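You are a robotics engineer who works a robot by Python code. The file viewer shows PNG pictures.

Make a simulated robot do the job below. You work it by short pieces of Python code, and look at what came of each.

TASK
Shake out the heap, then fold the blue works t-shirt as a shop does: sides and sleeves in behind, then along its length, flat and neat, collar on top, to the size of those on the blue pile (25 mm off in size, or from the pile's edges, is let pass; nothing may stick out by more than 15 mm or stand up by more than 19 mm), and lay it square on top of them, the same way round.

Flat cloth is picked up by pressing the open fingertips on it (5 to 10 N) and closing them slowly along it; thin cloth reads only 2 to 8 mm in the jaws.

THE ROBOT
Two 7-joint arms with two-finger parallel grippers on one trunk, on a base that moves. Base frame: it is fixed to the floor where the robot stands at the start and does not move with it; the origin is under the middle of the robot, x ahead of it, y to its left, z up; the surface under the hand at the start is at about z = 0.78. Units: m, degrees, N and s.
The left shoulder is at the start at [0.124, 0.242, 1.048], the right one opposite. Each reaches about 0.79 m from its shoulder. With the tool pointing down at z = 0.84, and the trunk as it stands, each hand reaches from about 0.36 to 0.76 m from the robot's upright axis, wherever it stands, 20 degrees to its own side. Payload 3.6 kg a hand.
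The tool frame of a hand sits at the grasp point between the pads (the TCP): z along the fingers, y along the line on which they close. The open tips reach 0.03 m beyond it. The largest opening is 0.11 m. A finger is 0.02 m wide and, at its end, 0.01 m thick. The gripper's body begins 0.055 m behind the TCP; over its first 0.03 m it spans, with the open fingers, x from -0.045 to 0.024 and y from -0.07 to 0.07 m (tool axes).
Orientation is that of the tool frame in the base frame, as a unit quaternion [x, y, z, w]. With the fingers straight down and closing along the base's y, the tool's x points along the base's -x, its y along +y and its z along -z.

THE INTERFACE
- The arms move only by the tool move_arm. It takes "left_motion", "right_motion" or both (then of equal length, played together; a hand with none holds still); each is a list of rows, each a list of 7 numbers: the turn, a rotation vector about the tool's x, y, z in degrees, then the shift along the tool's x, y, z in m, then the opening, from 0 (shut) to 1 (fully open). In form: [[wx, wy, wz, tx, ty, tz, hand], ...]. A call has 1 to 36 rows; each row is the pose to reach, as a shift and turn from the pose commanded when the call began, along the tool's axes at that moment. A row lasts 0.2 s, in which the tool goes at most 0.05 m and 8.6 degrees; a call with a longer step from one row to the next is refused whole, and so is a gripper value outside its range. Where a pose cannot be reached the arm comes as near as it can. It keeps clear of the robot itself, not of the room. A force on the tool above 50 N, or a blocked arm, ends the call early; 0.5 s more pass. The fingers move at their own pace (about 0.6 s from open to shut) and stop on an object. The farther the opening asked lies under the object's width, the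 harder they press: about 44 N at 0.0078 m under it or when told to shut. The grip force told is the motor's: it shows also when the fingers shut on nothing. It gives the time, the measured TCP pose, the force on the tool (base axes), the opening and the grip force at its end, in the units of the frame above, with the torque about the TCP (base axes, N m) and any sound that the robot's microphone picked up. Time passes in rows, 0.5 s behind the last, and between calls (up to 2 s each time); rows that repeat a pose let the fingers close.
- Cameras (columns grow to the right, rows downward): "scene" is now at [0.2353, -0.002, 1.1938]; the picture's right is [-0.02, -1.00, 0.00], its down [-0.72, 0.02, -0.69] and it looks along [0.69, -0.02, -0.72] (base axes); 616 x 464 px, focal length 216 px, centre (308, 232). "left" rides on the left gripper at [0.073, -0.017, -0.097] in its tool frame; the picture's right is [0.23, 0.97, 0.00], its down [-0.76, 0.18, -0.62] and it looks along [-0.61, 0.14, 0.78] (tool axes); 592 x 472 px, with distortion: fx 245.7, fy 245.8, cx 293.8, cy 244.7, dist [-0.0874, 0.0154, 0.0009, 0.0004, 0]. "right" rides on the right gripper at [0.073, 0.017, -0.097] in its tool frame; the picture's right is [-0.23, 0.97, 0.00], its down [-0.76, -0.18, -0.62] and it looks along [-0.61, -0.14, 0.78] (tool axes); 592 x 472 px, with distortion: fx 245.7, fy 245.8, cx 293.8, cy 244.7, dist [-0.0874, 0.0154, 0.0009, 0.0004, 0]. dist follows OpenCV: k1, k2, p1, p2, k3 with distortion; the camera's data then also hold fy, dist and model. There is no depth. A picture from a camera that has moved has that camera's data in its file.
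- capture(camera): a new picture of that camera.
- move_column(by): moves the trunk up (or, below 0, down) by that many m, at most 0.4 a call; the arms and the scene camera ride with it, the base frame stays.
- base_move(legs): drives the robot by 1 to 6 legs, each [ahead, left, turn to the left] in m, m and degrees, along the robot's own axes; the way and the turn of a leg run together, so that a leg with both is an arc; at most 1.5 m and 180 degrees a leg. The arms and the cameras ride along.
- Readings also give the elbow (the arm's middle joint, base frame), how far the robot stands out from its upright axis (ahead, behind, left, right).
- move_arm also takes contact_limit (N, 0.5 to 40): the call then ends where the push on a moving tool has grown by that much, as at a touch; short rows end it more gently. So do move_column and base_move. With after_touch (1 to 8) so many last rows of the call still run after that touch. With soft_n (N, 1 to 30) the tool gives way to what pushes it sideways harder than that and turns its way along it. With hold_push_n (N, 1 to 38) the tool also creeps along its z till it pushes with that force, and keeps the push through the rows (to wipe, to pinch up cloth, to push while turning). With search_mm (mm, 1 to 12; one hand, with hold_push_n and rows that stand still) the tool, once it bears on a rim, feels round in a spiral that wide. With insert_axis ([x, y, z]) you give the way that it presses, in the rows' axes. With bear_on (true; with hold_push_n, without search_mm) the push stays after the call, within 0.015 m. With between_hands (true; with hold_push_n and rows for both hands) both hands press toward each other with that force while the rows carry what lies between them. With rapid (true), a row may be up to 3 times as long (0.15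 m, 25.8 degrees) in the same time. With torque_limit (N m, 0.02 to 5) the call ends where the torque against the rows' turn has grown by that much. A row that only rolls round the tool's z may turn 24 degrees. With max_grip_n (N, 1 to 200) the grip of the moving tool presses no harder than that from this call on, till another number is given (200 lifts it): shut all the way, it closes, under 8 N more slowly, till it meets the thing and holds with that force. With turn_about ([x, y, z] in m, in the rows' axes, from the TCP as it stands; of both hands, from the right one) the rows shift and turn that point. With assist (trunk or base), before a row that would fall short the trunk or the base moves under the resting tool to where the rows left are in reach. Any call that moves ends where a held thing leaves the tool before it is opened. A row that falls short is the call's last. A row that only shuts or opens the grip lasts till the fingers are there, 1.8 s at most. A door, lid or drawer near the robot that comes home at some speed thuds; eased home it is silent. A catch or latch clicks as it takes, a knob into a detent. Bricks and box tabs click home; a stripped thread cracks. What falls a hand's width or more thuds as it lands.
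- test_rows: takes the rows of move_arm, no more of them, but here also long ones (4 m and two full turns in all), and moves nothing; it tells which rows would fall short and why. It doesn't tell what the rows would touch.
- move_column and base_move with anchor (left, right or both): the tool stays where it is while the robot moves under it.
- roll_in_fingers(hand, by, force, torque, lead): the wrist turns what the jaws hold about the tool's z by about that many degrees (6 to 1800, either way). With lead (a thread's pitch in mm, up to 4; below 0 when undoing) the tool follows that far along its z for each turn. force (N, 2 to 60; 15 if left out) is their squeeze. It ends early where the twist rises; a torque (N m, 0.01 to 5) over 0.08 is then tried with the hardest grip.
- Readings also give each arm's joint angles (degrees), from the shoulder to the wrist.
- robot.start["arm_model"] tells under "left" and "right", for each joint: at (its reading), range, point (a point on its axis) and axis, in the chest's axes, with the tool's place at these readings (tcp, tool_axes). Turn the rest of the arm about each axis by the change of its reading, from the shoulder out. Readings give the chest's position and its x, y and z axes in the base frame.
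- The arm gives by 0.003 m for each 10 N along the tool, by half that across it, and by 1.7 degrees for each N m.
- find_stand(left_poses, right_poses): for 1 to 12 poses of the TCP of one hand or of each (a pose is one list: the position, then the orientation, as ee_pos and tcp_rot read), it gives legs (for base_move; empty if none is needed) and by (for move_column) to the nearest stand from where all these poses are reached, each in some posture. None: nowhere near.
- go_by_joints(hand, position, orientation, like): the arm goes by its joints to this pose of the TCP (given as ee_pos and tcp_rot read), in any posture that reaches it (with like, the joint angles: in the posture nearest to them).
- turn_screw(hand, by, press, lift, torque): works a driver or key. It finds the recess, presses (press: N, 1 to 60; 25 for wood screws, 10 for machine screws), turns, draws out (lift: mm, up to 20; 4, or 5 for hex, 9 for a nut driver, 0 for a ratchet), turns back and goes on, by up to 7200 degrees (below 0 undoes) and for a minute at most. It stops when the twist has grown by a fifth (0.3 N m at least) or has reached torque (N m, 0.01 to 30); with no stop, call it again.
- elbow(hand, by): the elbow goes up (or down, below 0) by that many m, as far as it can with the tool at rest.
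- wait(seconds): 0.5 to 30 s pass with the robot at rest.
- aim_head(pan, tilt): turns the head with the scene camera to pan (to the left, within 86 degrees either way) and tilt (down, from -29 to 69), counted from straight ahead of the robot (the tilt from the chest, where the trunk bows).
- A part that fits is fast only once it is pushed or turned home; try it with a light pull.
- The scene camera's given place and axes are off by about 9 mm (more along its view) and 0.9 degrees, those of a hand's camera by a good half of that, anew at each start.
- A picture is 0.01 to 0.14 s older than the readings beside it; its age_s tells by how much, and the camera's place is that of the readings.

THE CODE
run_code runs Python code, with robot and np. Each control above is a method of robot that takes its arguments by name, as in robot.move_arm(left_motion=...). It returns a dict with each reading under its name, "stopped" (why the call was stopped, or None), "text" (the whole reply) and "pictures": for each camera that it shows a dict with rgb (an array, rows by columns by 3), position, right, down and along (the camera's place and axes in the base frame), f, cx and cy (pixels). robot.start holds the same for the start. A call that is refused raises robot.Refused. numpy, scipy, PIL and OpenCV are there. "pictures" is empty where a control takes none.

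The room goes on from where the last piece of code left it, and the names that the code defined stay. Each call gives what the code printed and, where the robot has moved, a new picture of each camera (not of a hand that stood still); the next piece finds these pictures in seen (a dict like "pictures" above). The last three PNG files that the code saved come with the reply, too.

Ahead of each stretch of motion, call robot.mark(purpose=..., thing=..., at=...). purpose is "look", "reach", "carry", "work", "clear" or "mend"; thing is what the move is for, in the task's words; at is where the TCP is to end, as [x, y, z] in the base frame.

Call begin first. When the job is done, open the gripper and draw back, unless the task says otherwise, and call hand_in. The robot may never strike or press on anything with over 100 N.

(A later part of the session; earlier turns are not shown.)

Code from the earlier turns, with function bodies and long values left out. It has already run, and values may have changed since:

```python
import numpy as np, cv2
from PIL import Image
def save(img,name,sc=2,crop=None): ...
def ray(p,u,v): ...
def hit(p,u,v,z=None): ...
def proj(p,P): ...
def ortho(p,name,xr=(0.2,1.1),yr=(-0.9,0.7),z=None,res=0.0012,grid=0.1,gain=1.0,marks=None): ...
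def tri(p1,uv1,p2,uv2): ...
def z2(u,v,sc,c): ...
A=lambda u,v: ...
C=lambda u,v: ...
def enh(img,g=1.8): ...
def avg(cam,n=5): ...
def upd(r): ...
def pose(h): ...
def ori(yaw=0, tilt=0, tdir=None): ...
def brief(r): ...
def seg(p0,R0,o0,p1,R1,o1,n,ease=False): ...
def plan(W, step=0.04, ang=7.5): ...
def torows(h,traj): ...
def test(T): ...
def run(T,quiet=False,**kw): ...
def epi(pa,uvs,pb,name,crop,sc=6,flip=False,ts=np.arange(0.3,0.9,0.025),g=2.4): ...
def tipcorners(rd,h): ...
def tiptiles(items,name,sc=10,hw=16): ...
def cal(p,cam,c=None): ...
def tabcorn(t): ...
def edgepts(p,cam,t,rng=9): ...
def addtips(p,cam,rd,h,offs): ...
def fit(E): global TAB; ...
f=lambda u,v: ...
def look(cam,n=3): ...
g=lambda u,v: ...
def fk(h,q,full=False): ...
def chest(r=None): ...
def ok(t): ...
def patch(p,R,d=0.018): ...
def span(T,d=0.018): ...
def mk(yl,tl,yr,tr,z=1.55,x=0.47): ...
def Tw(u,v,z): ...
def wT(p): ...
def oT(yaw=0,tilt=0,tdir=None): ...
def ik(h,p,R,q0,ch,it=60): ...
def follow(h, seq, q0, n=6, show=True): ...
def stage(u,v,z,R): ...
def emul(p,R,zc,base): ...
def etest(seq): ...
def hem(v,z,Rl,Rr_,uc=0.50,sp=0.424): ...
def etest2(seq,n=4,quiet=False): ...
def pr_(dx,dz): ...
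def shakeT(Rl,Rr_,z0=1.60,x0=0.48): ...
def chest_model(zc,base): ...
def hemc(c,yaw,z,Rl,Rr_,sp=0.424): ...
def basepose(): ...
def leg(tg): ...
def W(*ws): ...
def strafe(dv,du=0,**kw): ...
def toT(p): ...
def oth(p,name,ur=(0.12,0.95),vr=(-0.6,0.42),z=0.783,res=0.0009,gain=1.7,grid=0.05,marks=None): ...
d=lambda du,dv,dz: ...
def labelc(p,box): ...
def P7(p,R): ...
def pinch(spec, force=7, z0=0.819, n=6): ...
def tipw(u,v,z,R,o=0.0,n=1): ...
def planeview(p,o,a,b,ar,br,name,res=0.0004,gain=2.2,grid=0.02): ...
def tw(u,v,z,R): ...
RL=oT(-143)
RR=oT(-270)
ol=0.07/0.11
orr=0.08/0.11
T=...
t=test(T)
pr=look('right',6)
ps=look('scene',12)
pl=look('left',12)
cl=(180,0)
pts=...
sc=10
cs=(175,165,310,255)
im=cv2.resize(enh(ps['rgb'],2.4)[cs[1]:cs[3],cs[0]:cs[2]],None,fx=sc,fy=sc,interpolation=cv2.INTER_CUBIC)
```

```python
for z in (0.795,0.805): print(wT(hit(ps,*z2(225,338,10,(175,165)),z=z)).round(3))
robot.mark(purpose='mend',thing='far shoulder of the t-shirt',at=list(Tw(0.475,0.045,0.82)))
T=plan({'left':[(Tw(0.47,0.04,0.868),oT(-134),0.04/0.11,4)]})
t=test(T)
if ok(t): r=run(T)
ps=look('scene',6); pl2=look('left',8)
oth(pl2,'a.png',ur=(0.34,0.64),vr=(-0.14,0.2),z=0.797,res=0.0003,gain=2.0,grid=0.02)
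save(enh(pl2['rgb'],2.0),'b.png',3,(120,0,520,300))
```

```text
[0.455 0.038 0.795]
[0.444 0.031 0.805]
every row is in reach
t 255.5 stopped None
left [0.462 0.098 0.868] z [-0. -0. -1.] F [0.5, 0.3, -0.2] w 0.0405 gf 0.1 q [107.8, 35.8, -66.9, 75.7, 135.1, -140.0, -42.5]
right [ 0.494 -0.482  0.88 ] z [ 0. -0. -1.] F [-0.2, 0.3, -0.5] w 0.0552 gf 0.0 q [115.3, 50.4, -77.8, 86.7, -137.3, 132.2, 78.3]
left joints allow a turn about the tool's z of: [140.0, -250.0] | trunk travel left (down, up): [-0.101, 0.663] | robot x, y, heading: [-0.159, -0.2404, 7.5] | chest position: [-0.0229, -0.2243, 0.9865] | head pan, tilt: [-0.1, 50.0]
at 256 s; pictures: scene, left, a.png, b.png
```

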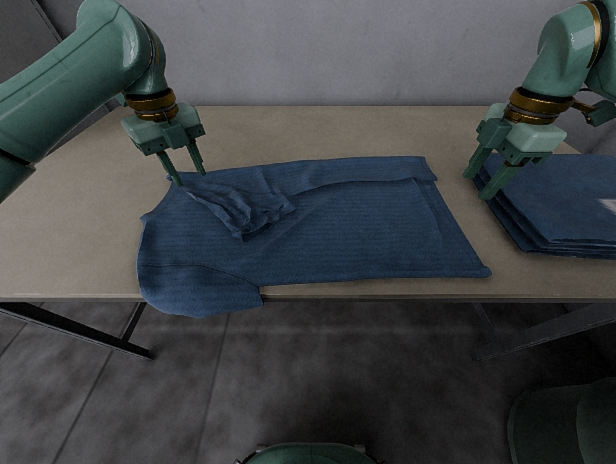

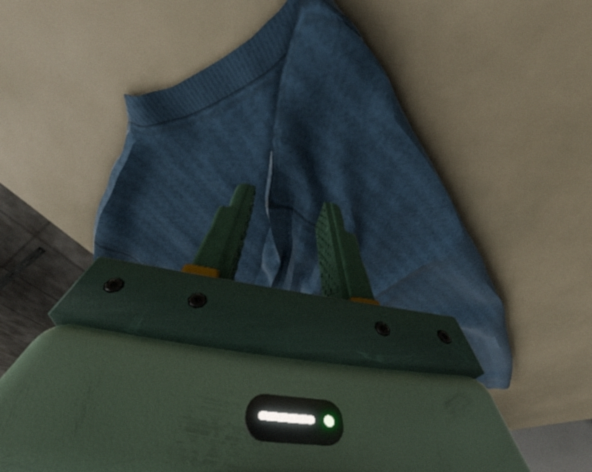

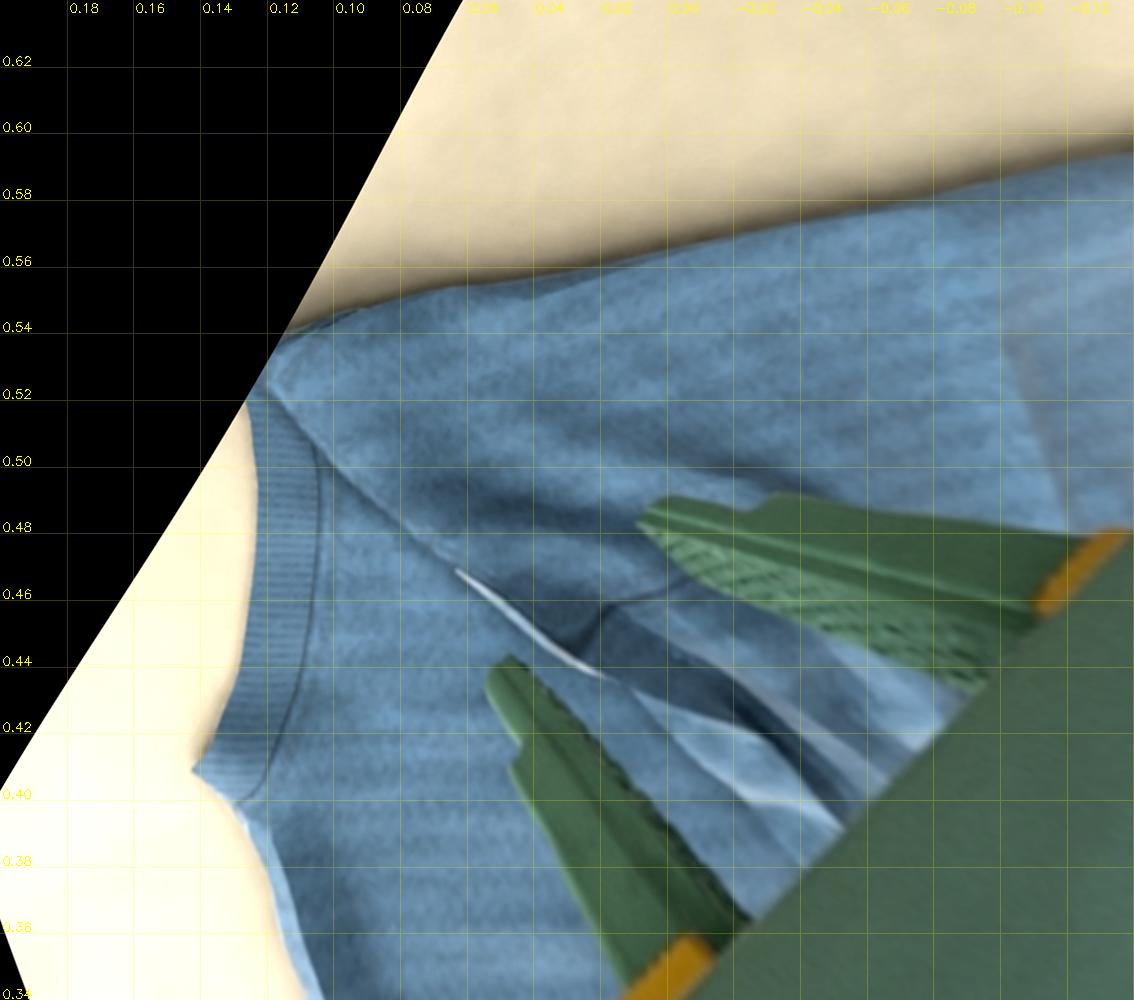

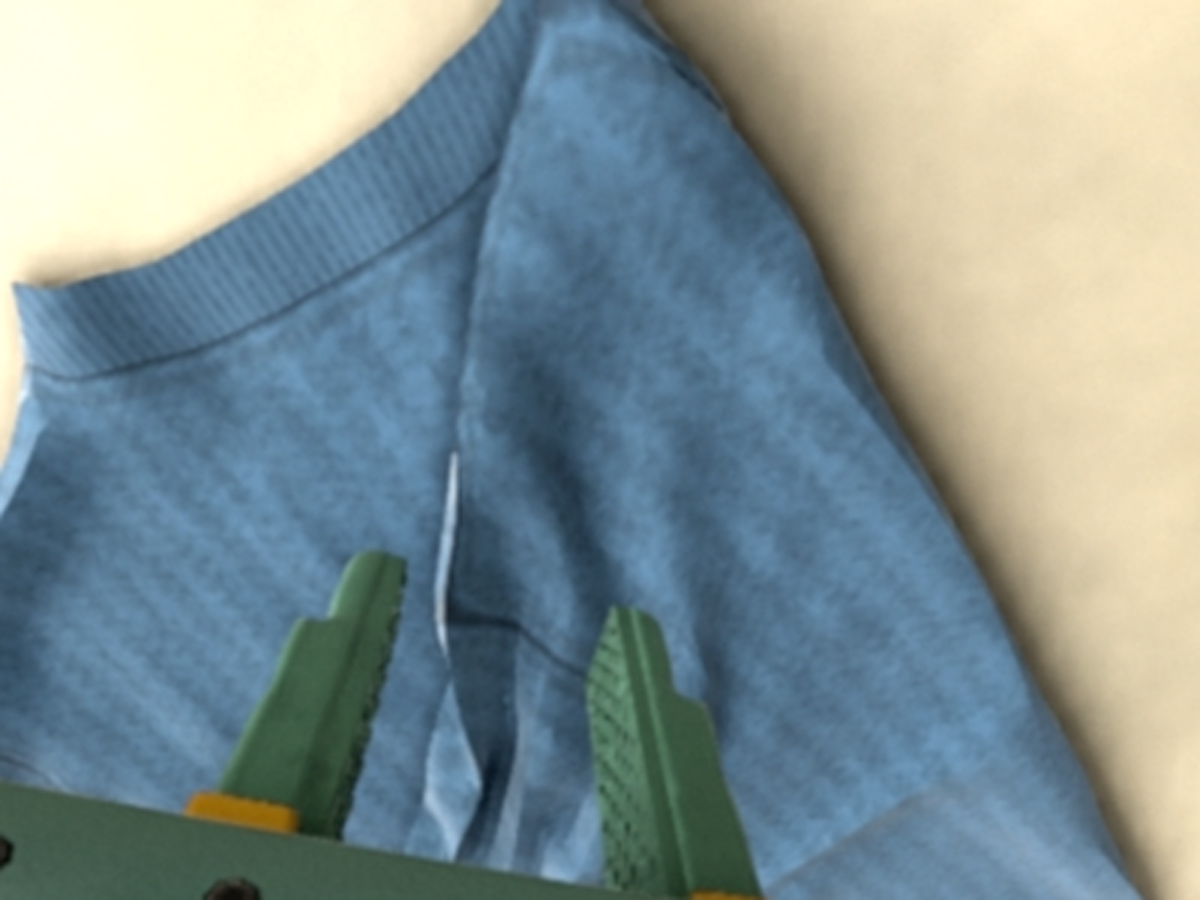

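```python
R_=oT(-129);c=np.array([0.441,0.027])+0.006*np.array([0.78,-0.62])
o=0.036/0.11
T=plan({'left':[(Tw(*c,0.84),R_,o,1),(Tw(*c,0.819),R_,o,2),(None,None,o,1),(None,None,0.0,5),(None,None,0.0,1)]})
t=test(T)
if ok(t): r=run(T)
ps=look('scene',4); pl2=look('left',4)
save(enh(ps['rgb'],2.4),'a.png',7,(135,140,320,260))
save(enh(pl2['rgb'],2.0),'b.png',3,(120,0,520,300))
```

```text
every row is in reach
t 264.3 stopped None
left [0.44  0.079 0.82 ] z [ 0.  0. -1.] F [0.3, 0.0, 0.0] w 0.0027 gf 12.3 q [100.0, 38.2, -65.6, 85.7, 128.2, -133.9, -35.6]
right [ 0.494 -0.482  0.88 ] z [ 0. -0. -1.] F [0.0, 0.2, -0.1] w 0.0552 gf 0.0 q [115.0, 50.4, -77.8, 86.6, -137.3, 131.9, 78.4]
left joints allow a turn about the tool's z of: [150.0, -250.0] | trunk travel left (down, up): [-0.101, 0.663] | robot x, y, heading: [-0.159, -0.2404, 7.5] | chest position: [-0.0234, -0.2245, 0.9878] | head pan, tilt: [-0.1, 50.0]
at 267 s; pictures: scene, left, a.png, b.png
```

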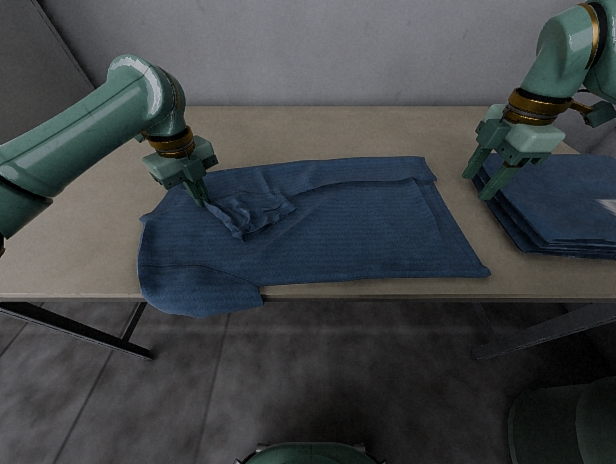

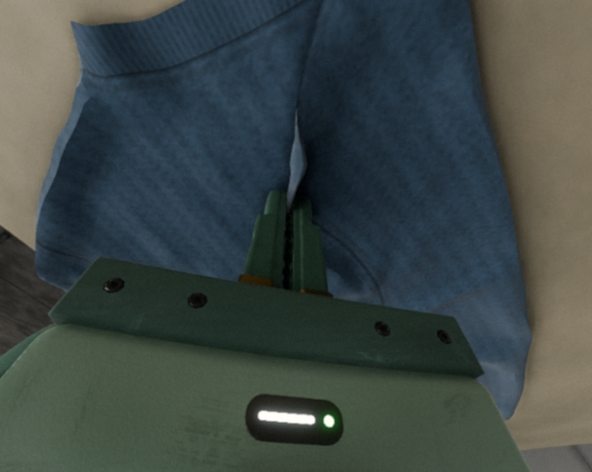

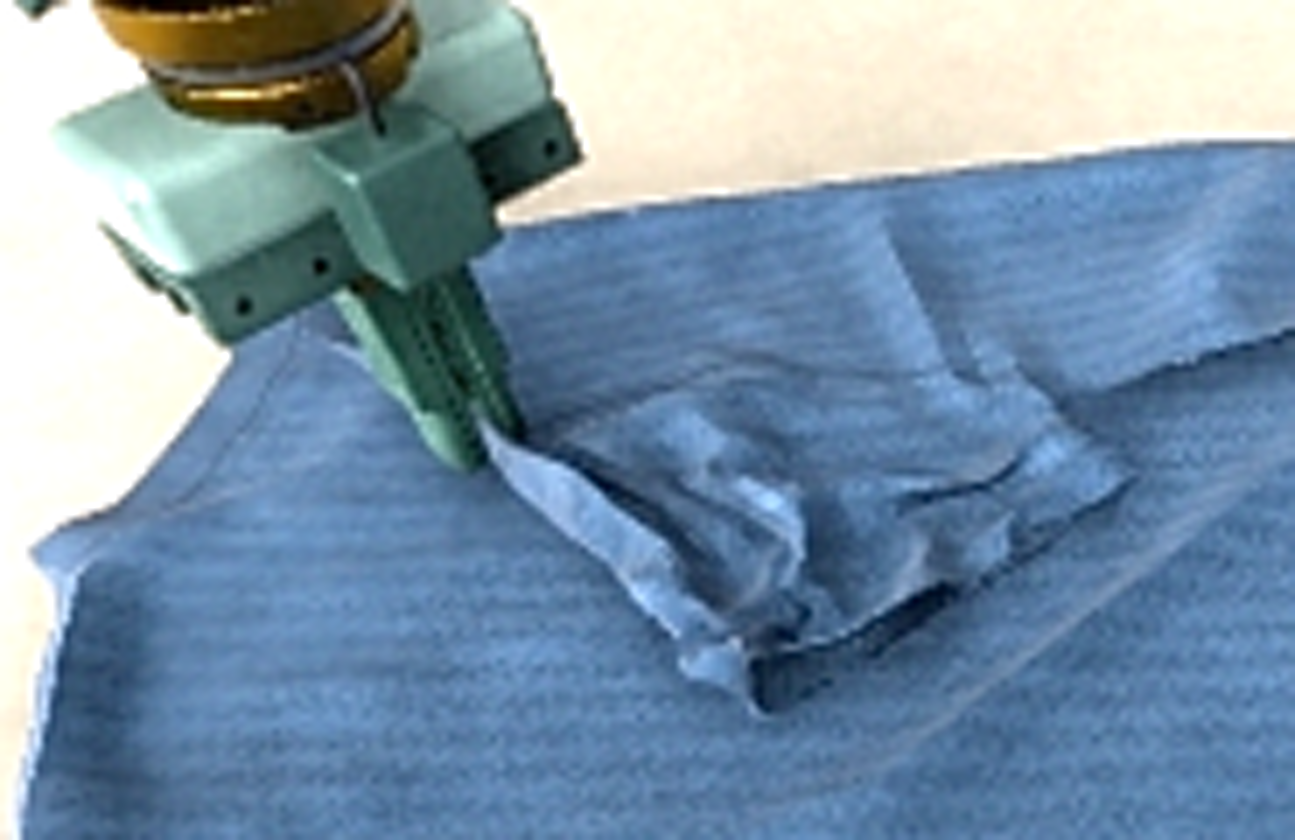

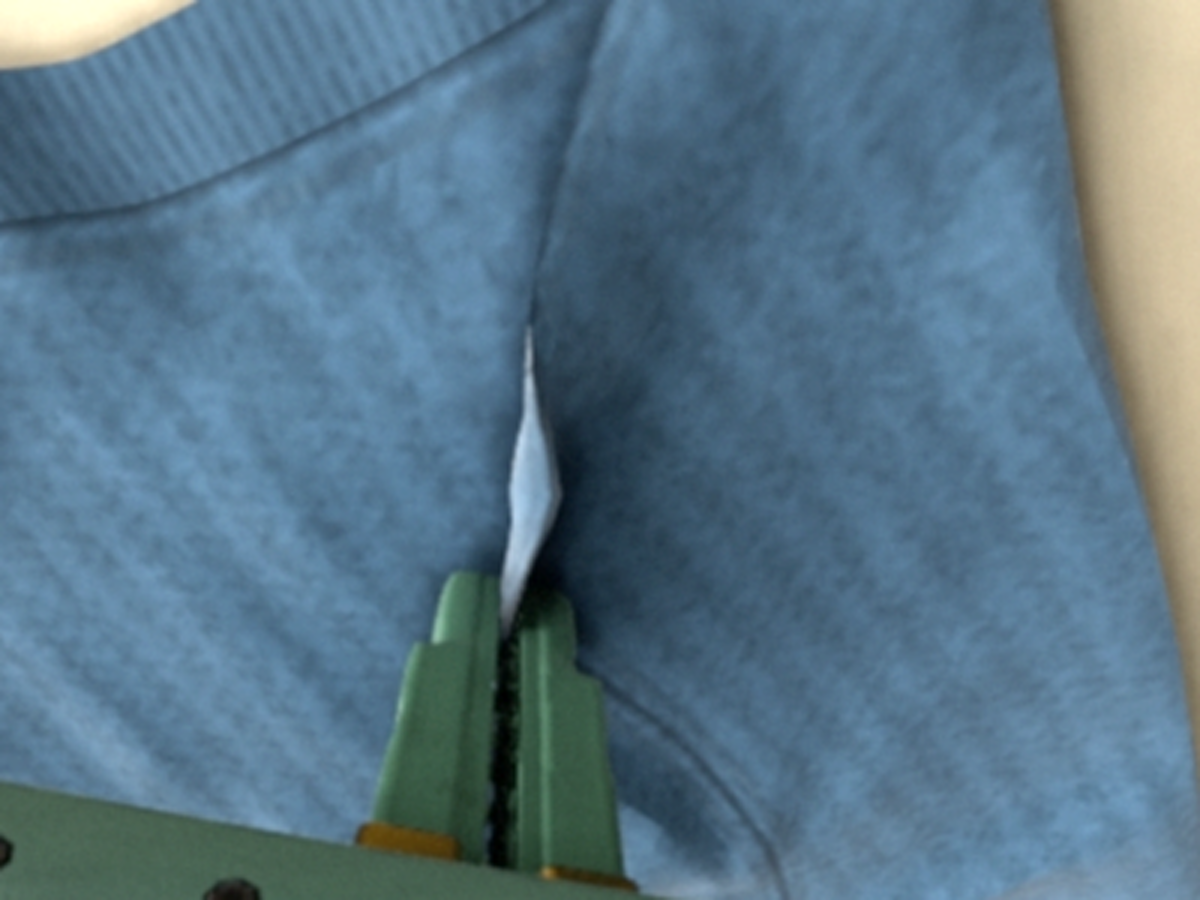

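```python
robot.mark(purpose='mend',thing='far shoulder of the t-shirt',at=list(Tw(0.545,0.085,0.84)))
T=plan({'left':[tipw(0.46,0.04,0.812,oT(-132,5,-20),0,2),tipw(0.50,0.066,0.822,oT(-140,12,-30),0,3),tipw(0.545,0.085,0.815,oT(-148,22,-45),0,4)]})
t=test(T)
if ok(t): r=run(T)
ps=look('scene',6); pl2=look('left',4)
save(enh(ps['rgb'],2.4),'a.png',6,(125,130,355,290))
save(enh(pl2['rgb'],2.0),'b.png',3,(120,0,520,300))
```

```text
every row is in reach
t 270.4 stopped None
left [0.522 0.159 0.843] z [ 0.29 -0.23 -0.93] F [0.4, -0.3, 0.1] w 0.0027 gf 12.4 q [92.1, 35.5, -39.9, 65.6, 107.3, -118.0, -90.5]
right [ 0.494 -0.482  0.88 ] z [ 0. -0. -1.] F [0.1, 0.5, -0.2] w 0.0552 gf 0.2 q [115.0, 50.4, -77.8, 86.6, -137.3, 131.9, 78.4]
left joints allow a turn about the tool's z of: [80.0, -270.0] | trunk travel left (down, up): [-0.101, 0.663] | robot x, y, heading: [-0.159, -0.2404, 7.5] | chest position: [-0.0235, -0.2246, 0.9878] | head pan, tilt: [-0.1, 50.0]
at 270 s; pictures: scene, left, a.png, b.png
```

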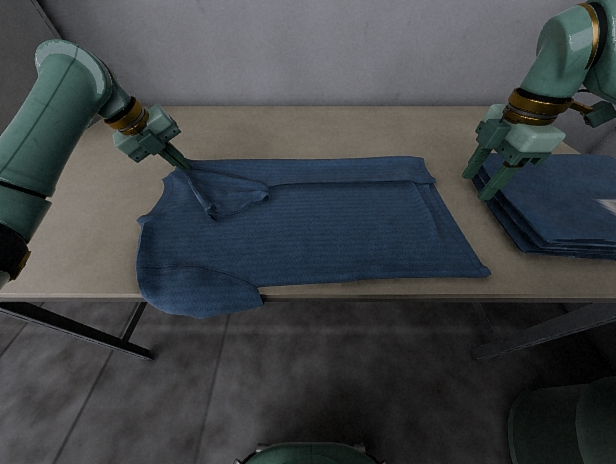

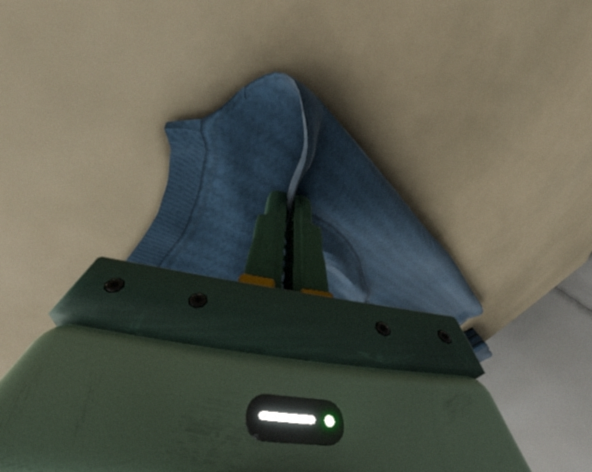

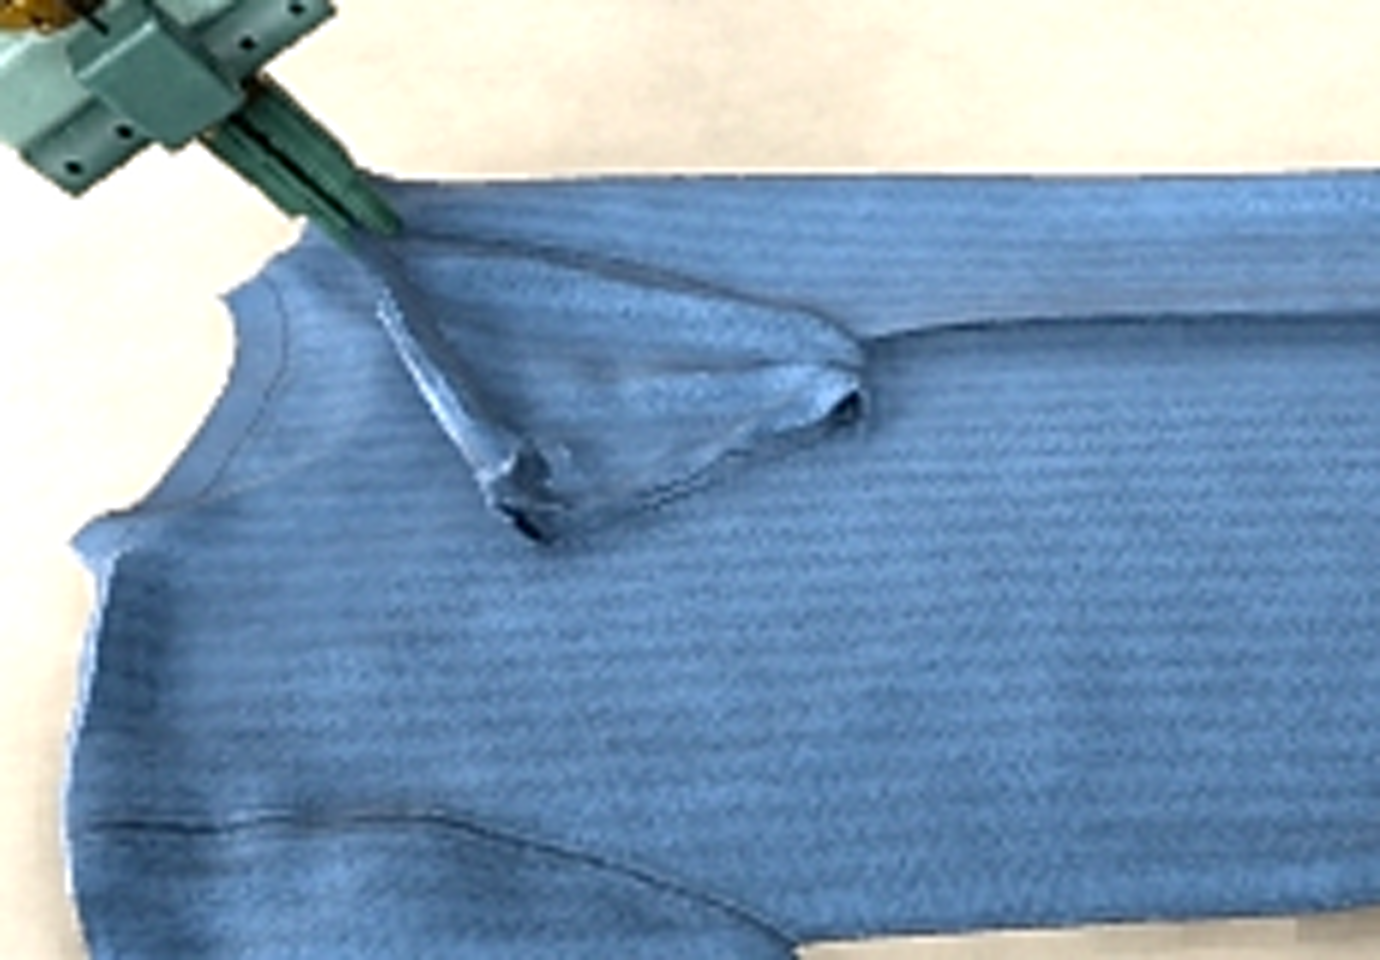

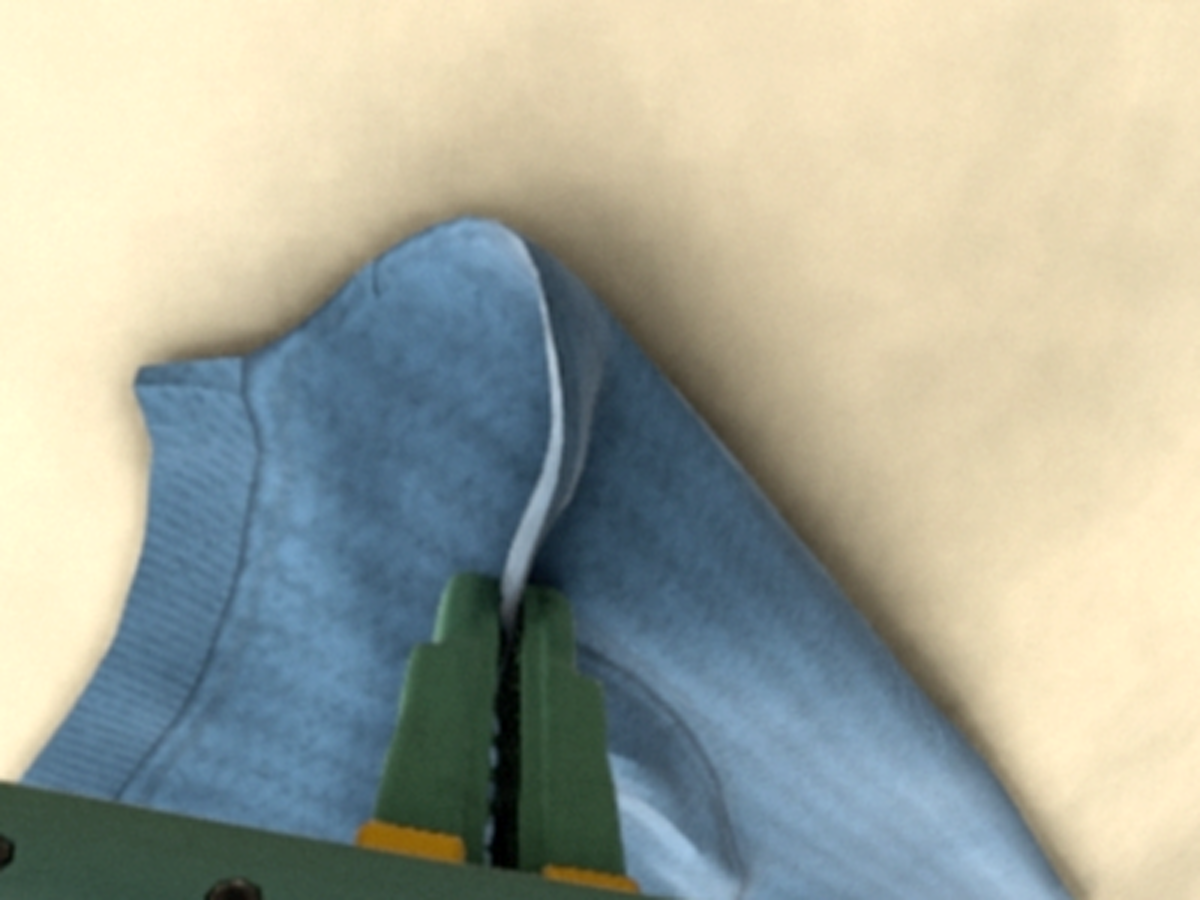

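```python
oth(pl2,'a.png',ur=(0.42,0.68),vr=(-0.1,0.2),z=0.792,res=0.0003,gain=2.0,grid=0.02)
oth(ps,'b.png',ur=(0.14,0.72),vr=(-0.6,0.2),z=0.79,res=0.0006,gain=2.2,grid=0.05)
```

```text
at 270 s; pictures: a.png, b.png
```

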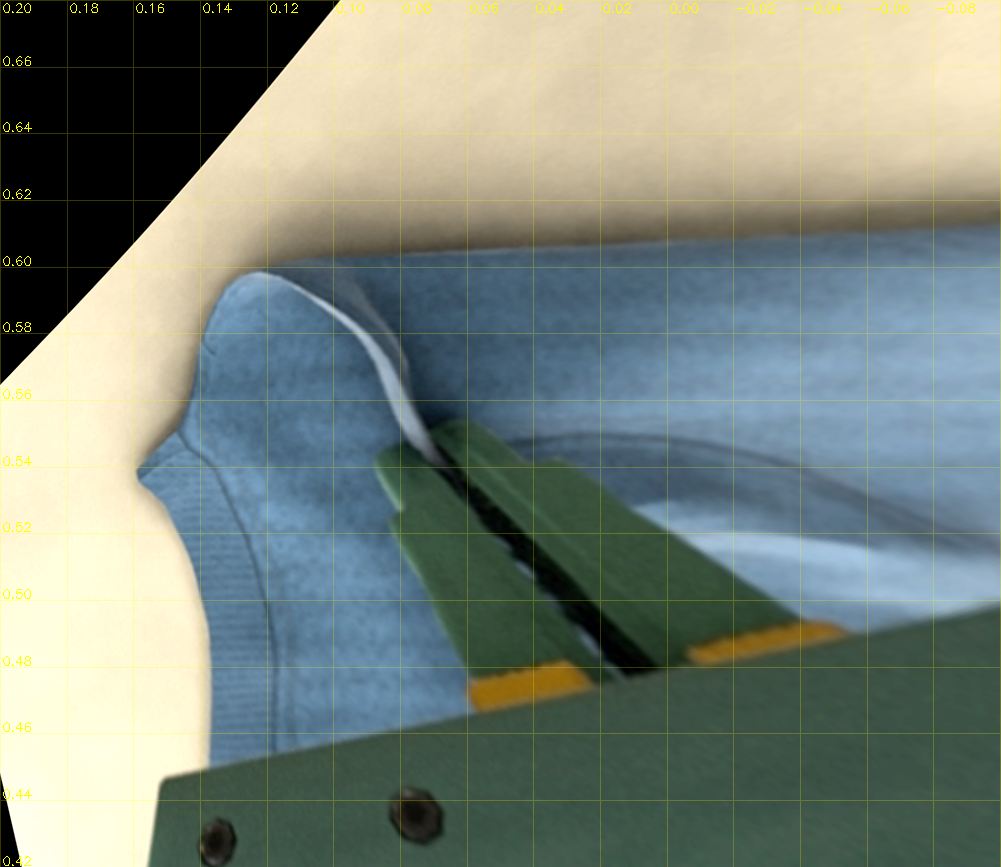

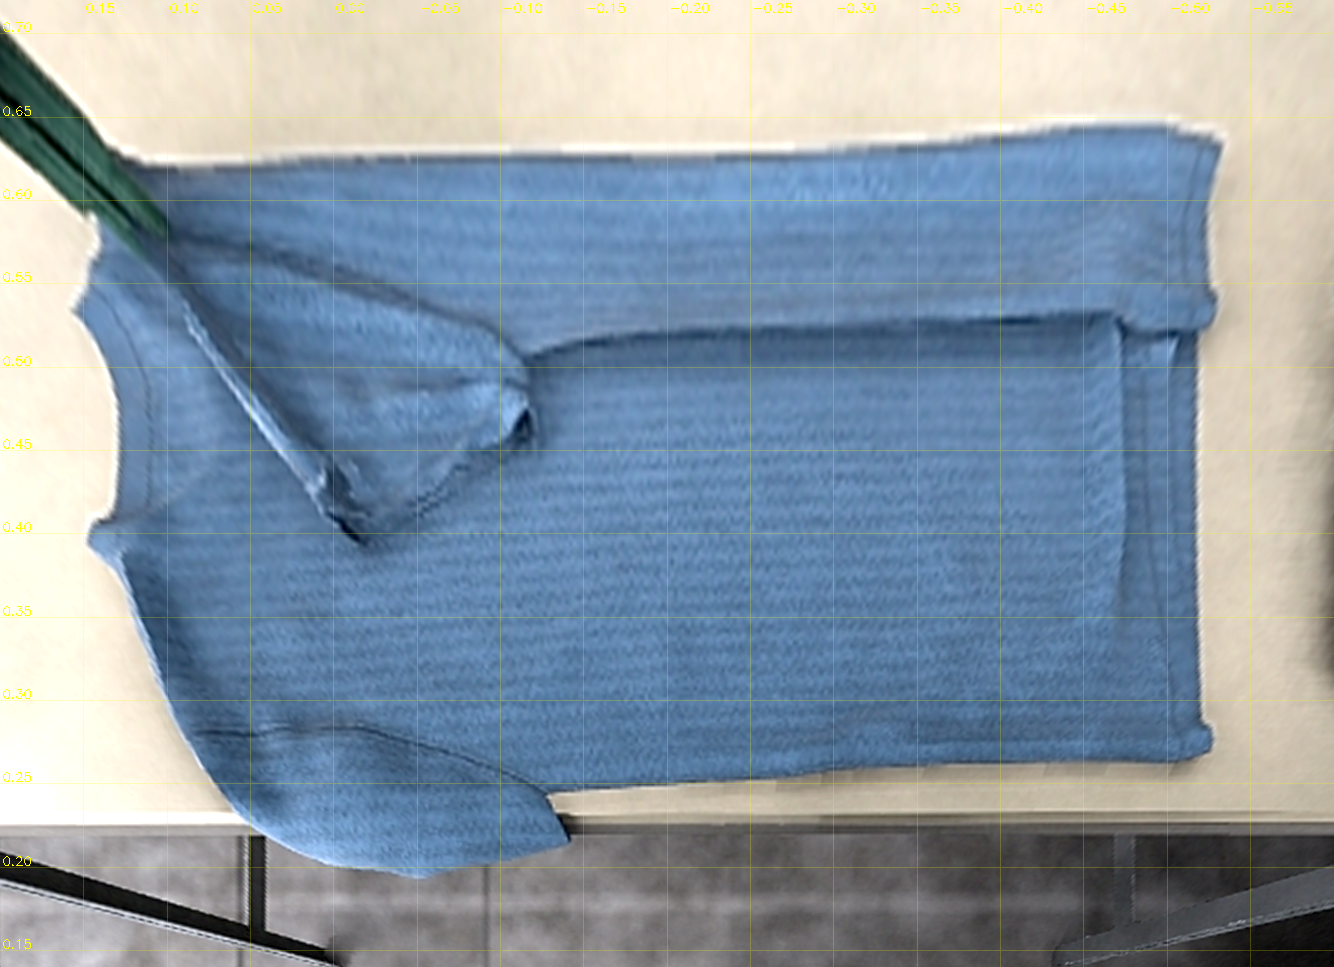

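```python
R1=oT(-150,45,-60);o=0.13
T=plan({'left':[tipw(0.545,0.088,0.799,R1,0,4),tipw(0.545,0.089,0.80,R1,o,2),tipw(0.53,0.118,0.80,R1,o,3),tipw(0.49,0.125,0.87,oT(-130,20,-60),0.3,4)]})
t=test(T)
if ok(t): r=run(T)
ps=look('scene',8); pl2=look('left',6)
save(enh(ps['rgb'],2.4),'a.png',6,(125,130,355,290))
oth(pl2,'b.png',ur=(0.34,0.66),vr=(-0.16,0.2),z=0.792,res=0.0003,gain=2.0,grid=0.02)
```

```text
every row is in reach
t 273.9 stopped None
left [0.464 0.194 0.898] z [ 0.21 -0.27 -0.94] F [0.5, 0.3, 0.1] w 0.0335 gf 0.0 q [99.5, 46.3, -46.6, 70.8, 129.8, -130.2, -62.0]
right [ 0.494 -0.482  0.88 ] z [ 0. -0. -1.] F [0.2, 0.5, -0.3] w 0.0552 gf 0.1 q [115.0, 50.4, -77.8, 86.5, -137.3, 131.9, 78.4]
left joints allow a turn about the tool's z of: [130.0, -270.0] | trunk travel left (down, up): [-0.101, 0.663] | robot x, y, heading: [-0.1591, -0.2404, 7.5] | chest position: [-0.0234, -0.2244, 0.9878] | head pan, tilt: [-0.1, 50.0]
at 274 s; pictures: scene, left, a.png, b.png
```

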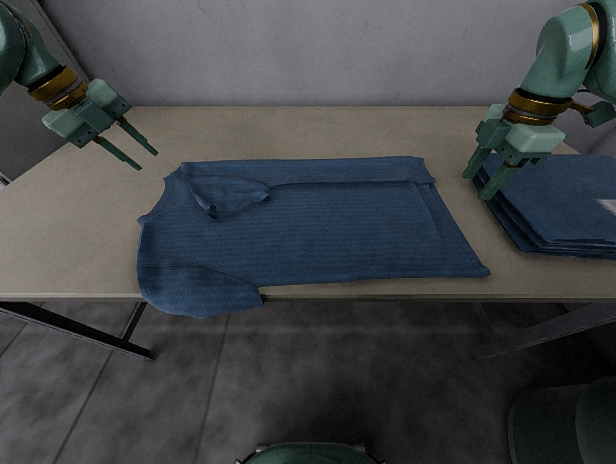

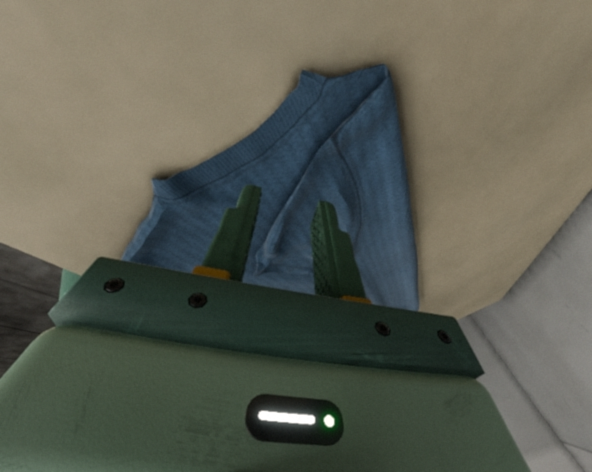

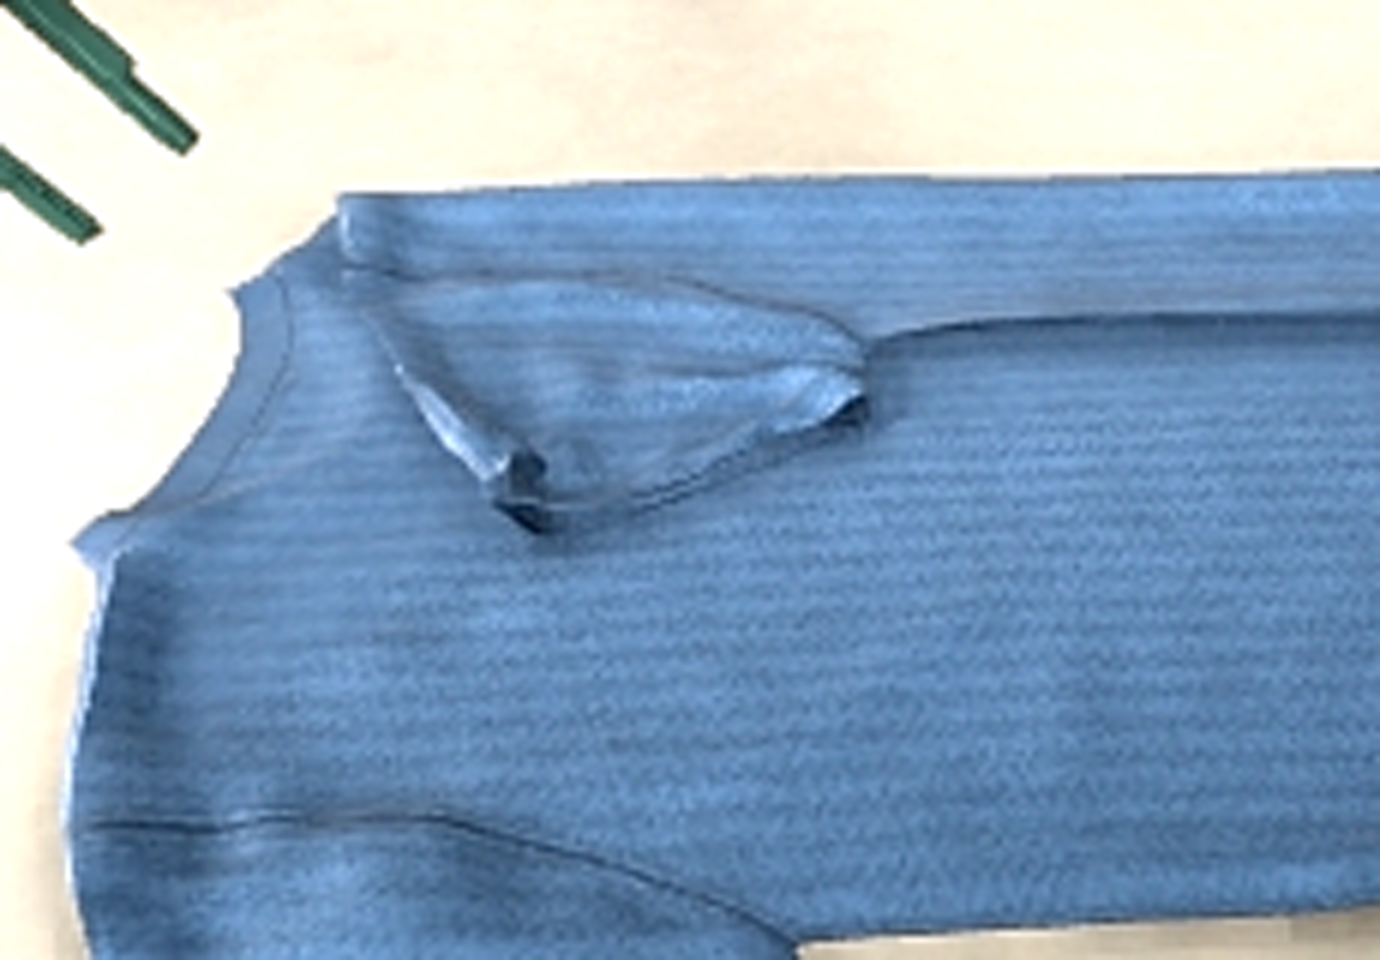

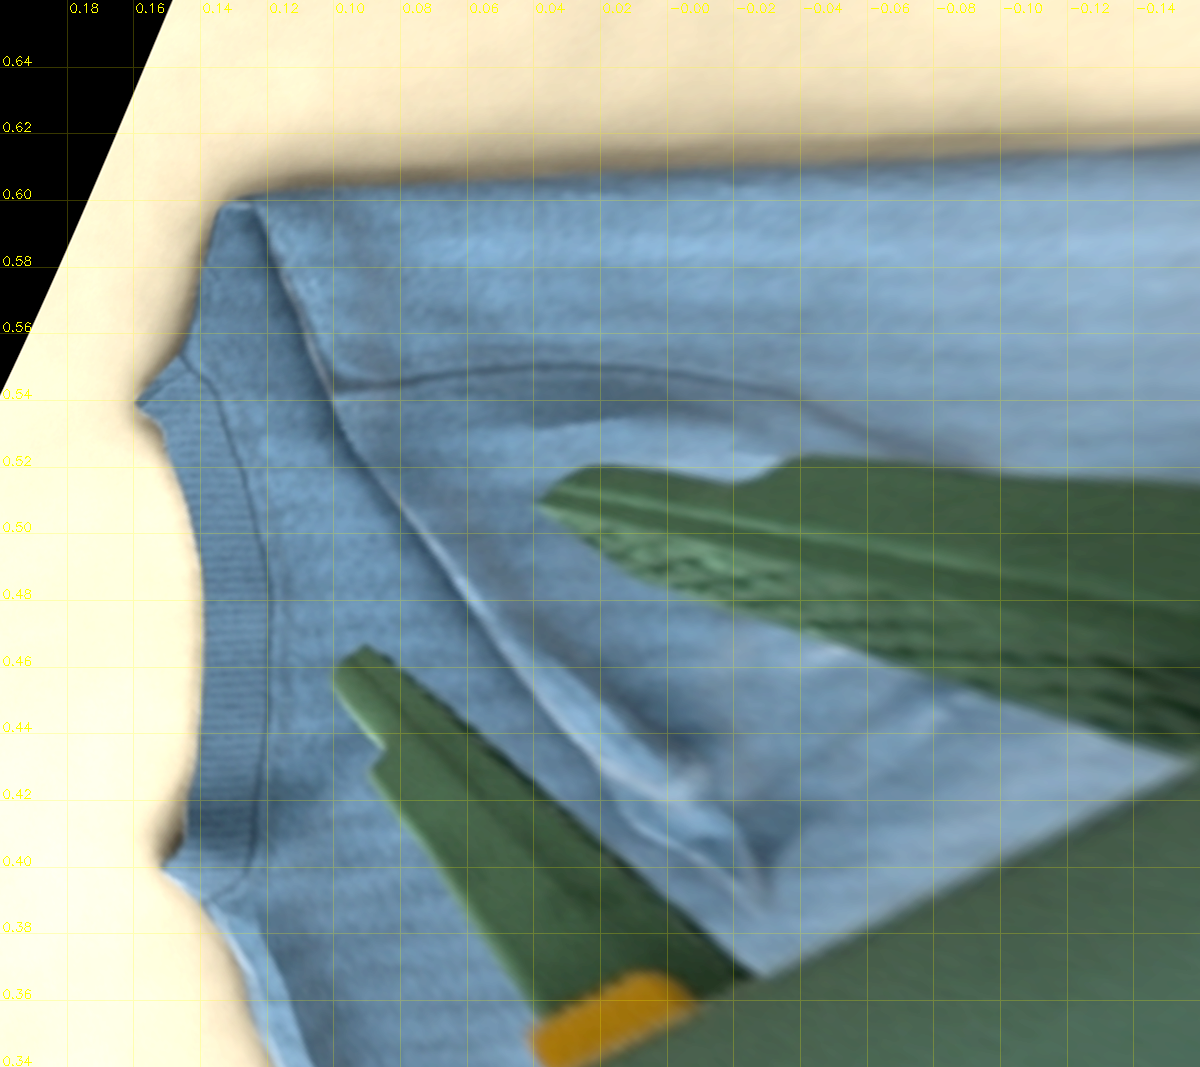

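```python
robot.mark(purpose='reach',thing='cuff corner of the far sleeve',at=list(Tw(0.41,0.0,0.865)))
T=plan({'left':[(Tw(0.405,-0.005,0.868),oT(-130),0.045/0.11,5)]})
t=test(T)
if ok(t): r=run(T)
ps=look('scene',8); pl3=look('left',8)
save(enh(pl3['rgb'],2.0),'a.png',5,(170,90,420,290))
oth(pl3,'b.png',ur=(0.32,0.56),vr=(-0.14,0.14),z=0.797,res=0.00025,gain=2.0,grid=0.02)
save(enh(ps['rgb'],2.4),'c.png',14,(185,175,280,235))
```

```text
every row is in reach
t 275.3 stopped None
left [0.402 0.045 0.867] z [-0.    0.01 -1.  ] F [0.4, 0.4, 0.1] w 0.0454 gf 0.1 q [109.3, 40.2, -72.0, 95.8, 140.0, -135.7, -24.3]
right [ 0.494 -0.482  0.88 ] z [ 0. -0. -1.] F [-0.2, 0.5, -0.5] w 0.0552 gf 0.0 q [115.0, 50.4, -77.8, 86.5, -137.3, 132.0, 78.4]
left joints allow a turn about the tool's z of: [170.0, -240.0] | trunk travel left (down, up): [-0.101, 0.663] | robot x, y, heading: [-0.159, -0.2404, 7.5] | chest position: [-0.0235, -0.2244, 0.9878] | head pan, tilt: [-0.1, 50.0]
at 275 s; pictures: scene, left, a.png, b.png, c.png
```

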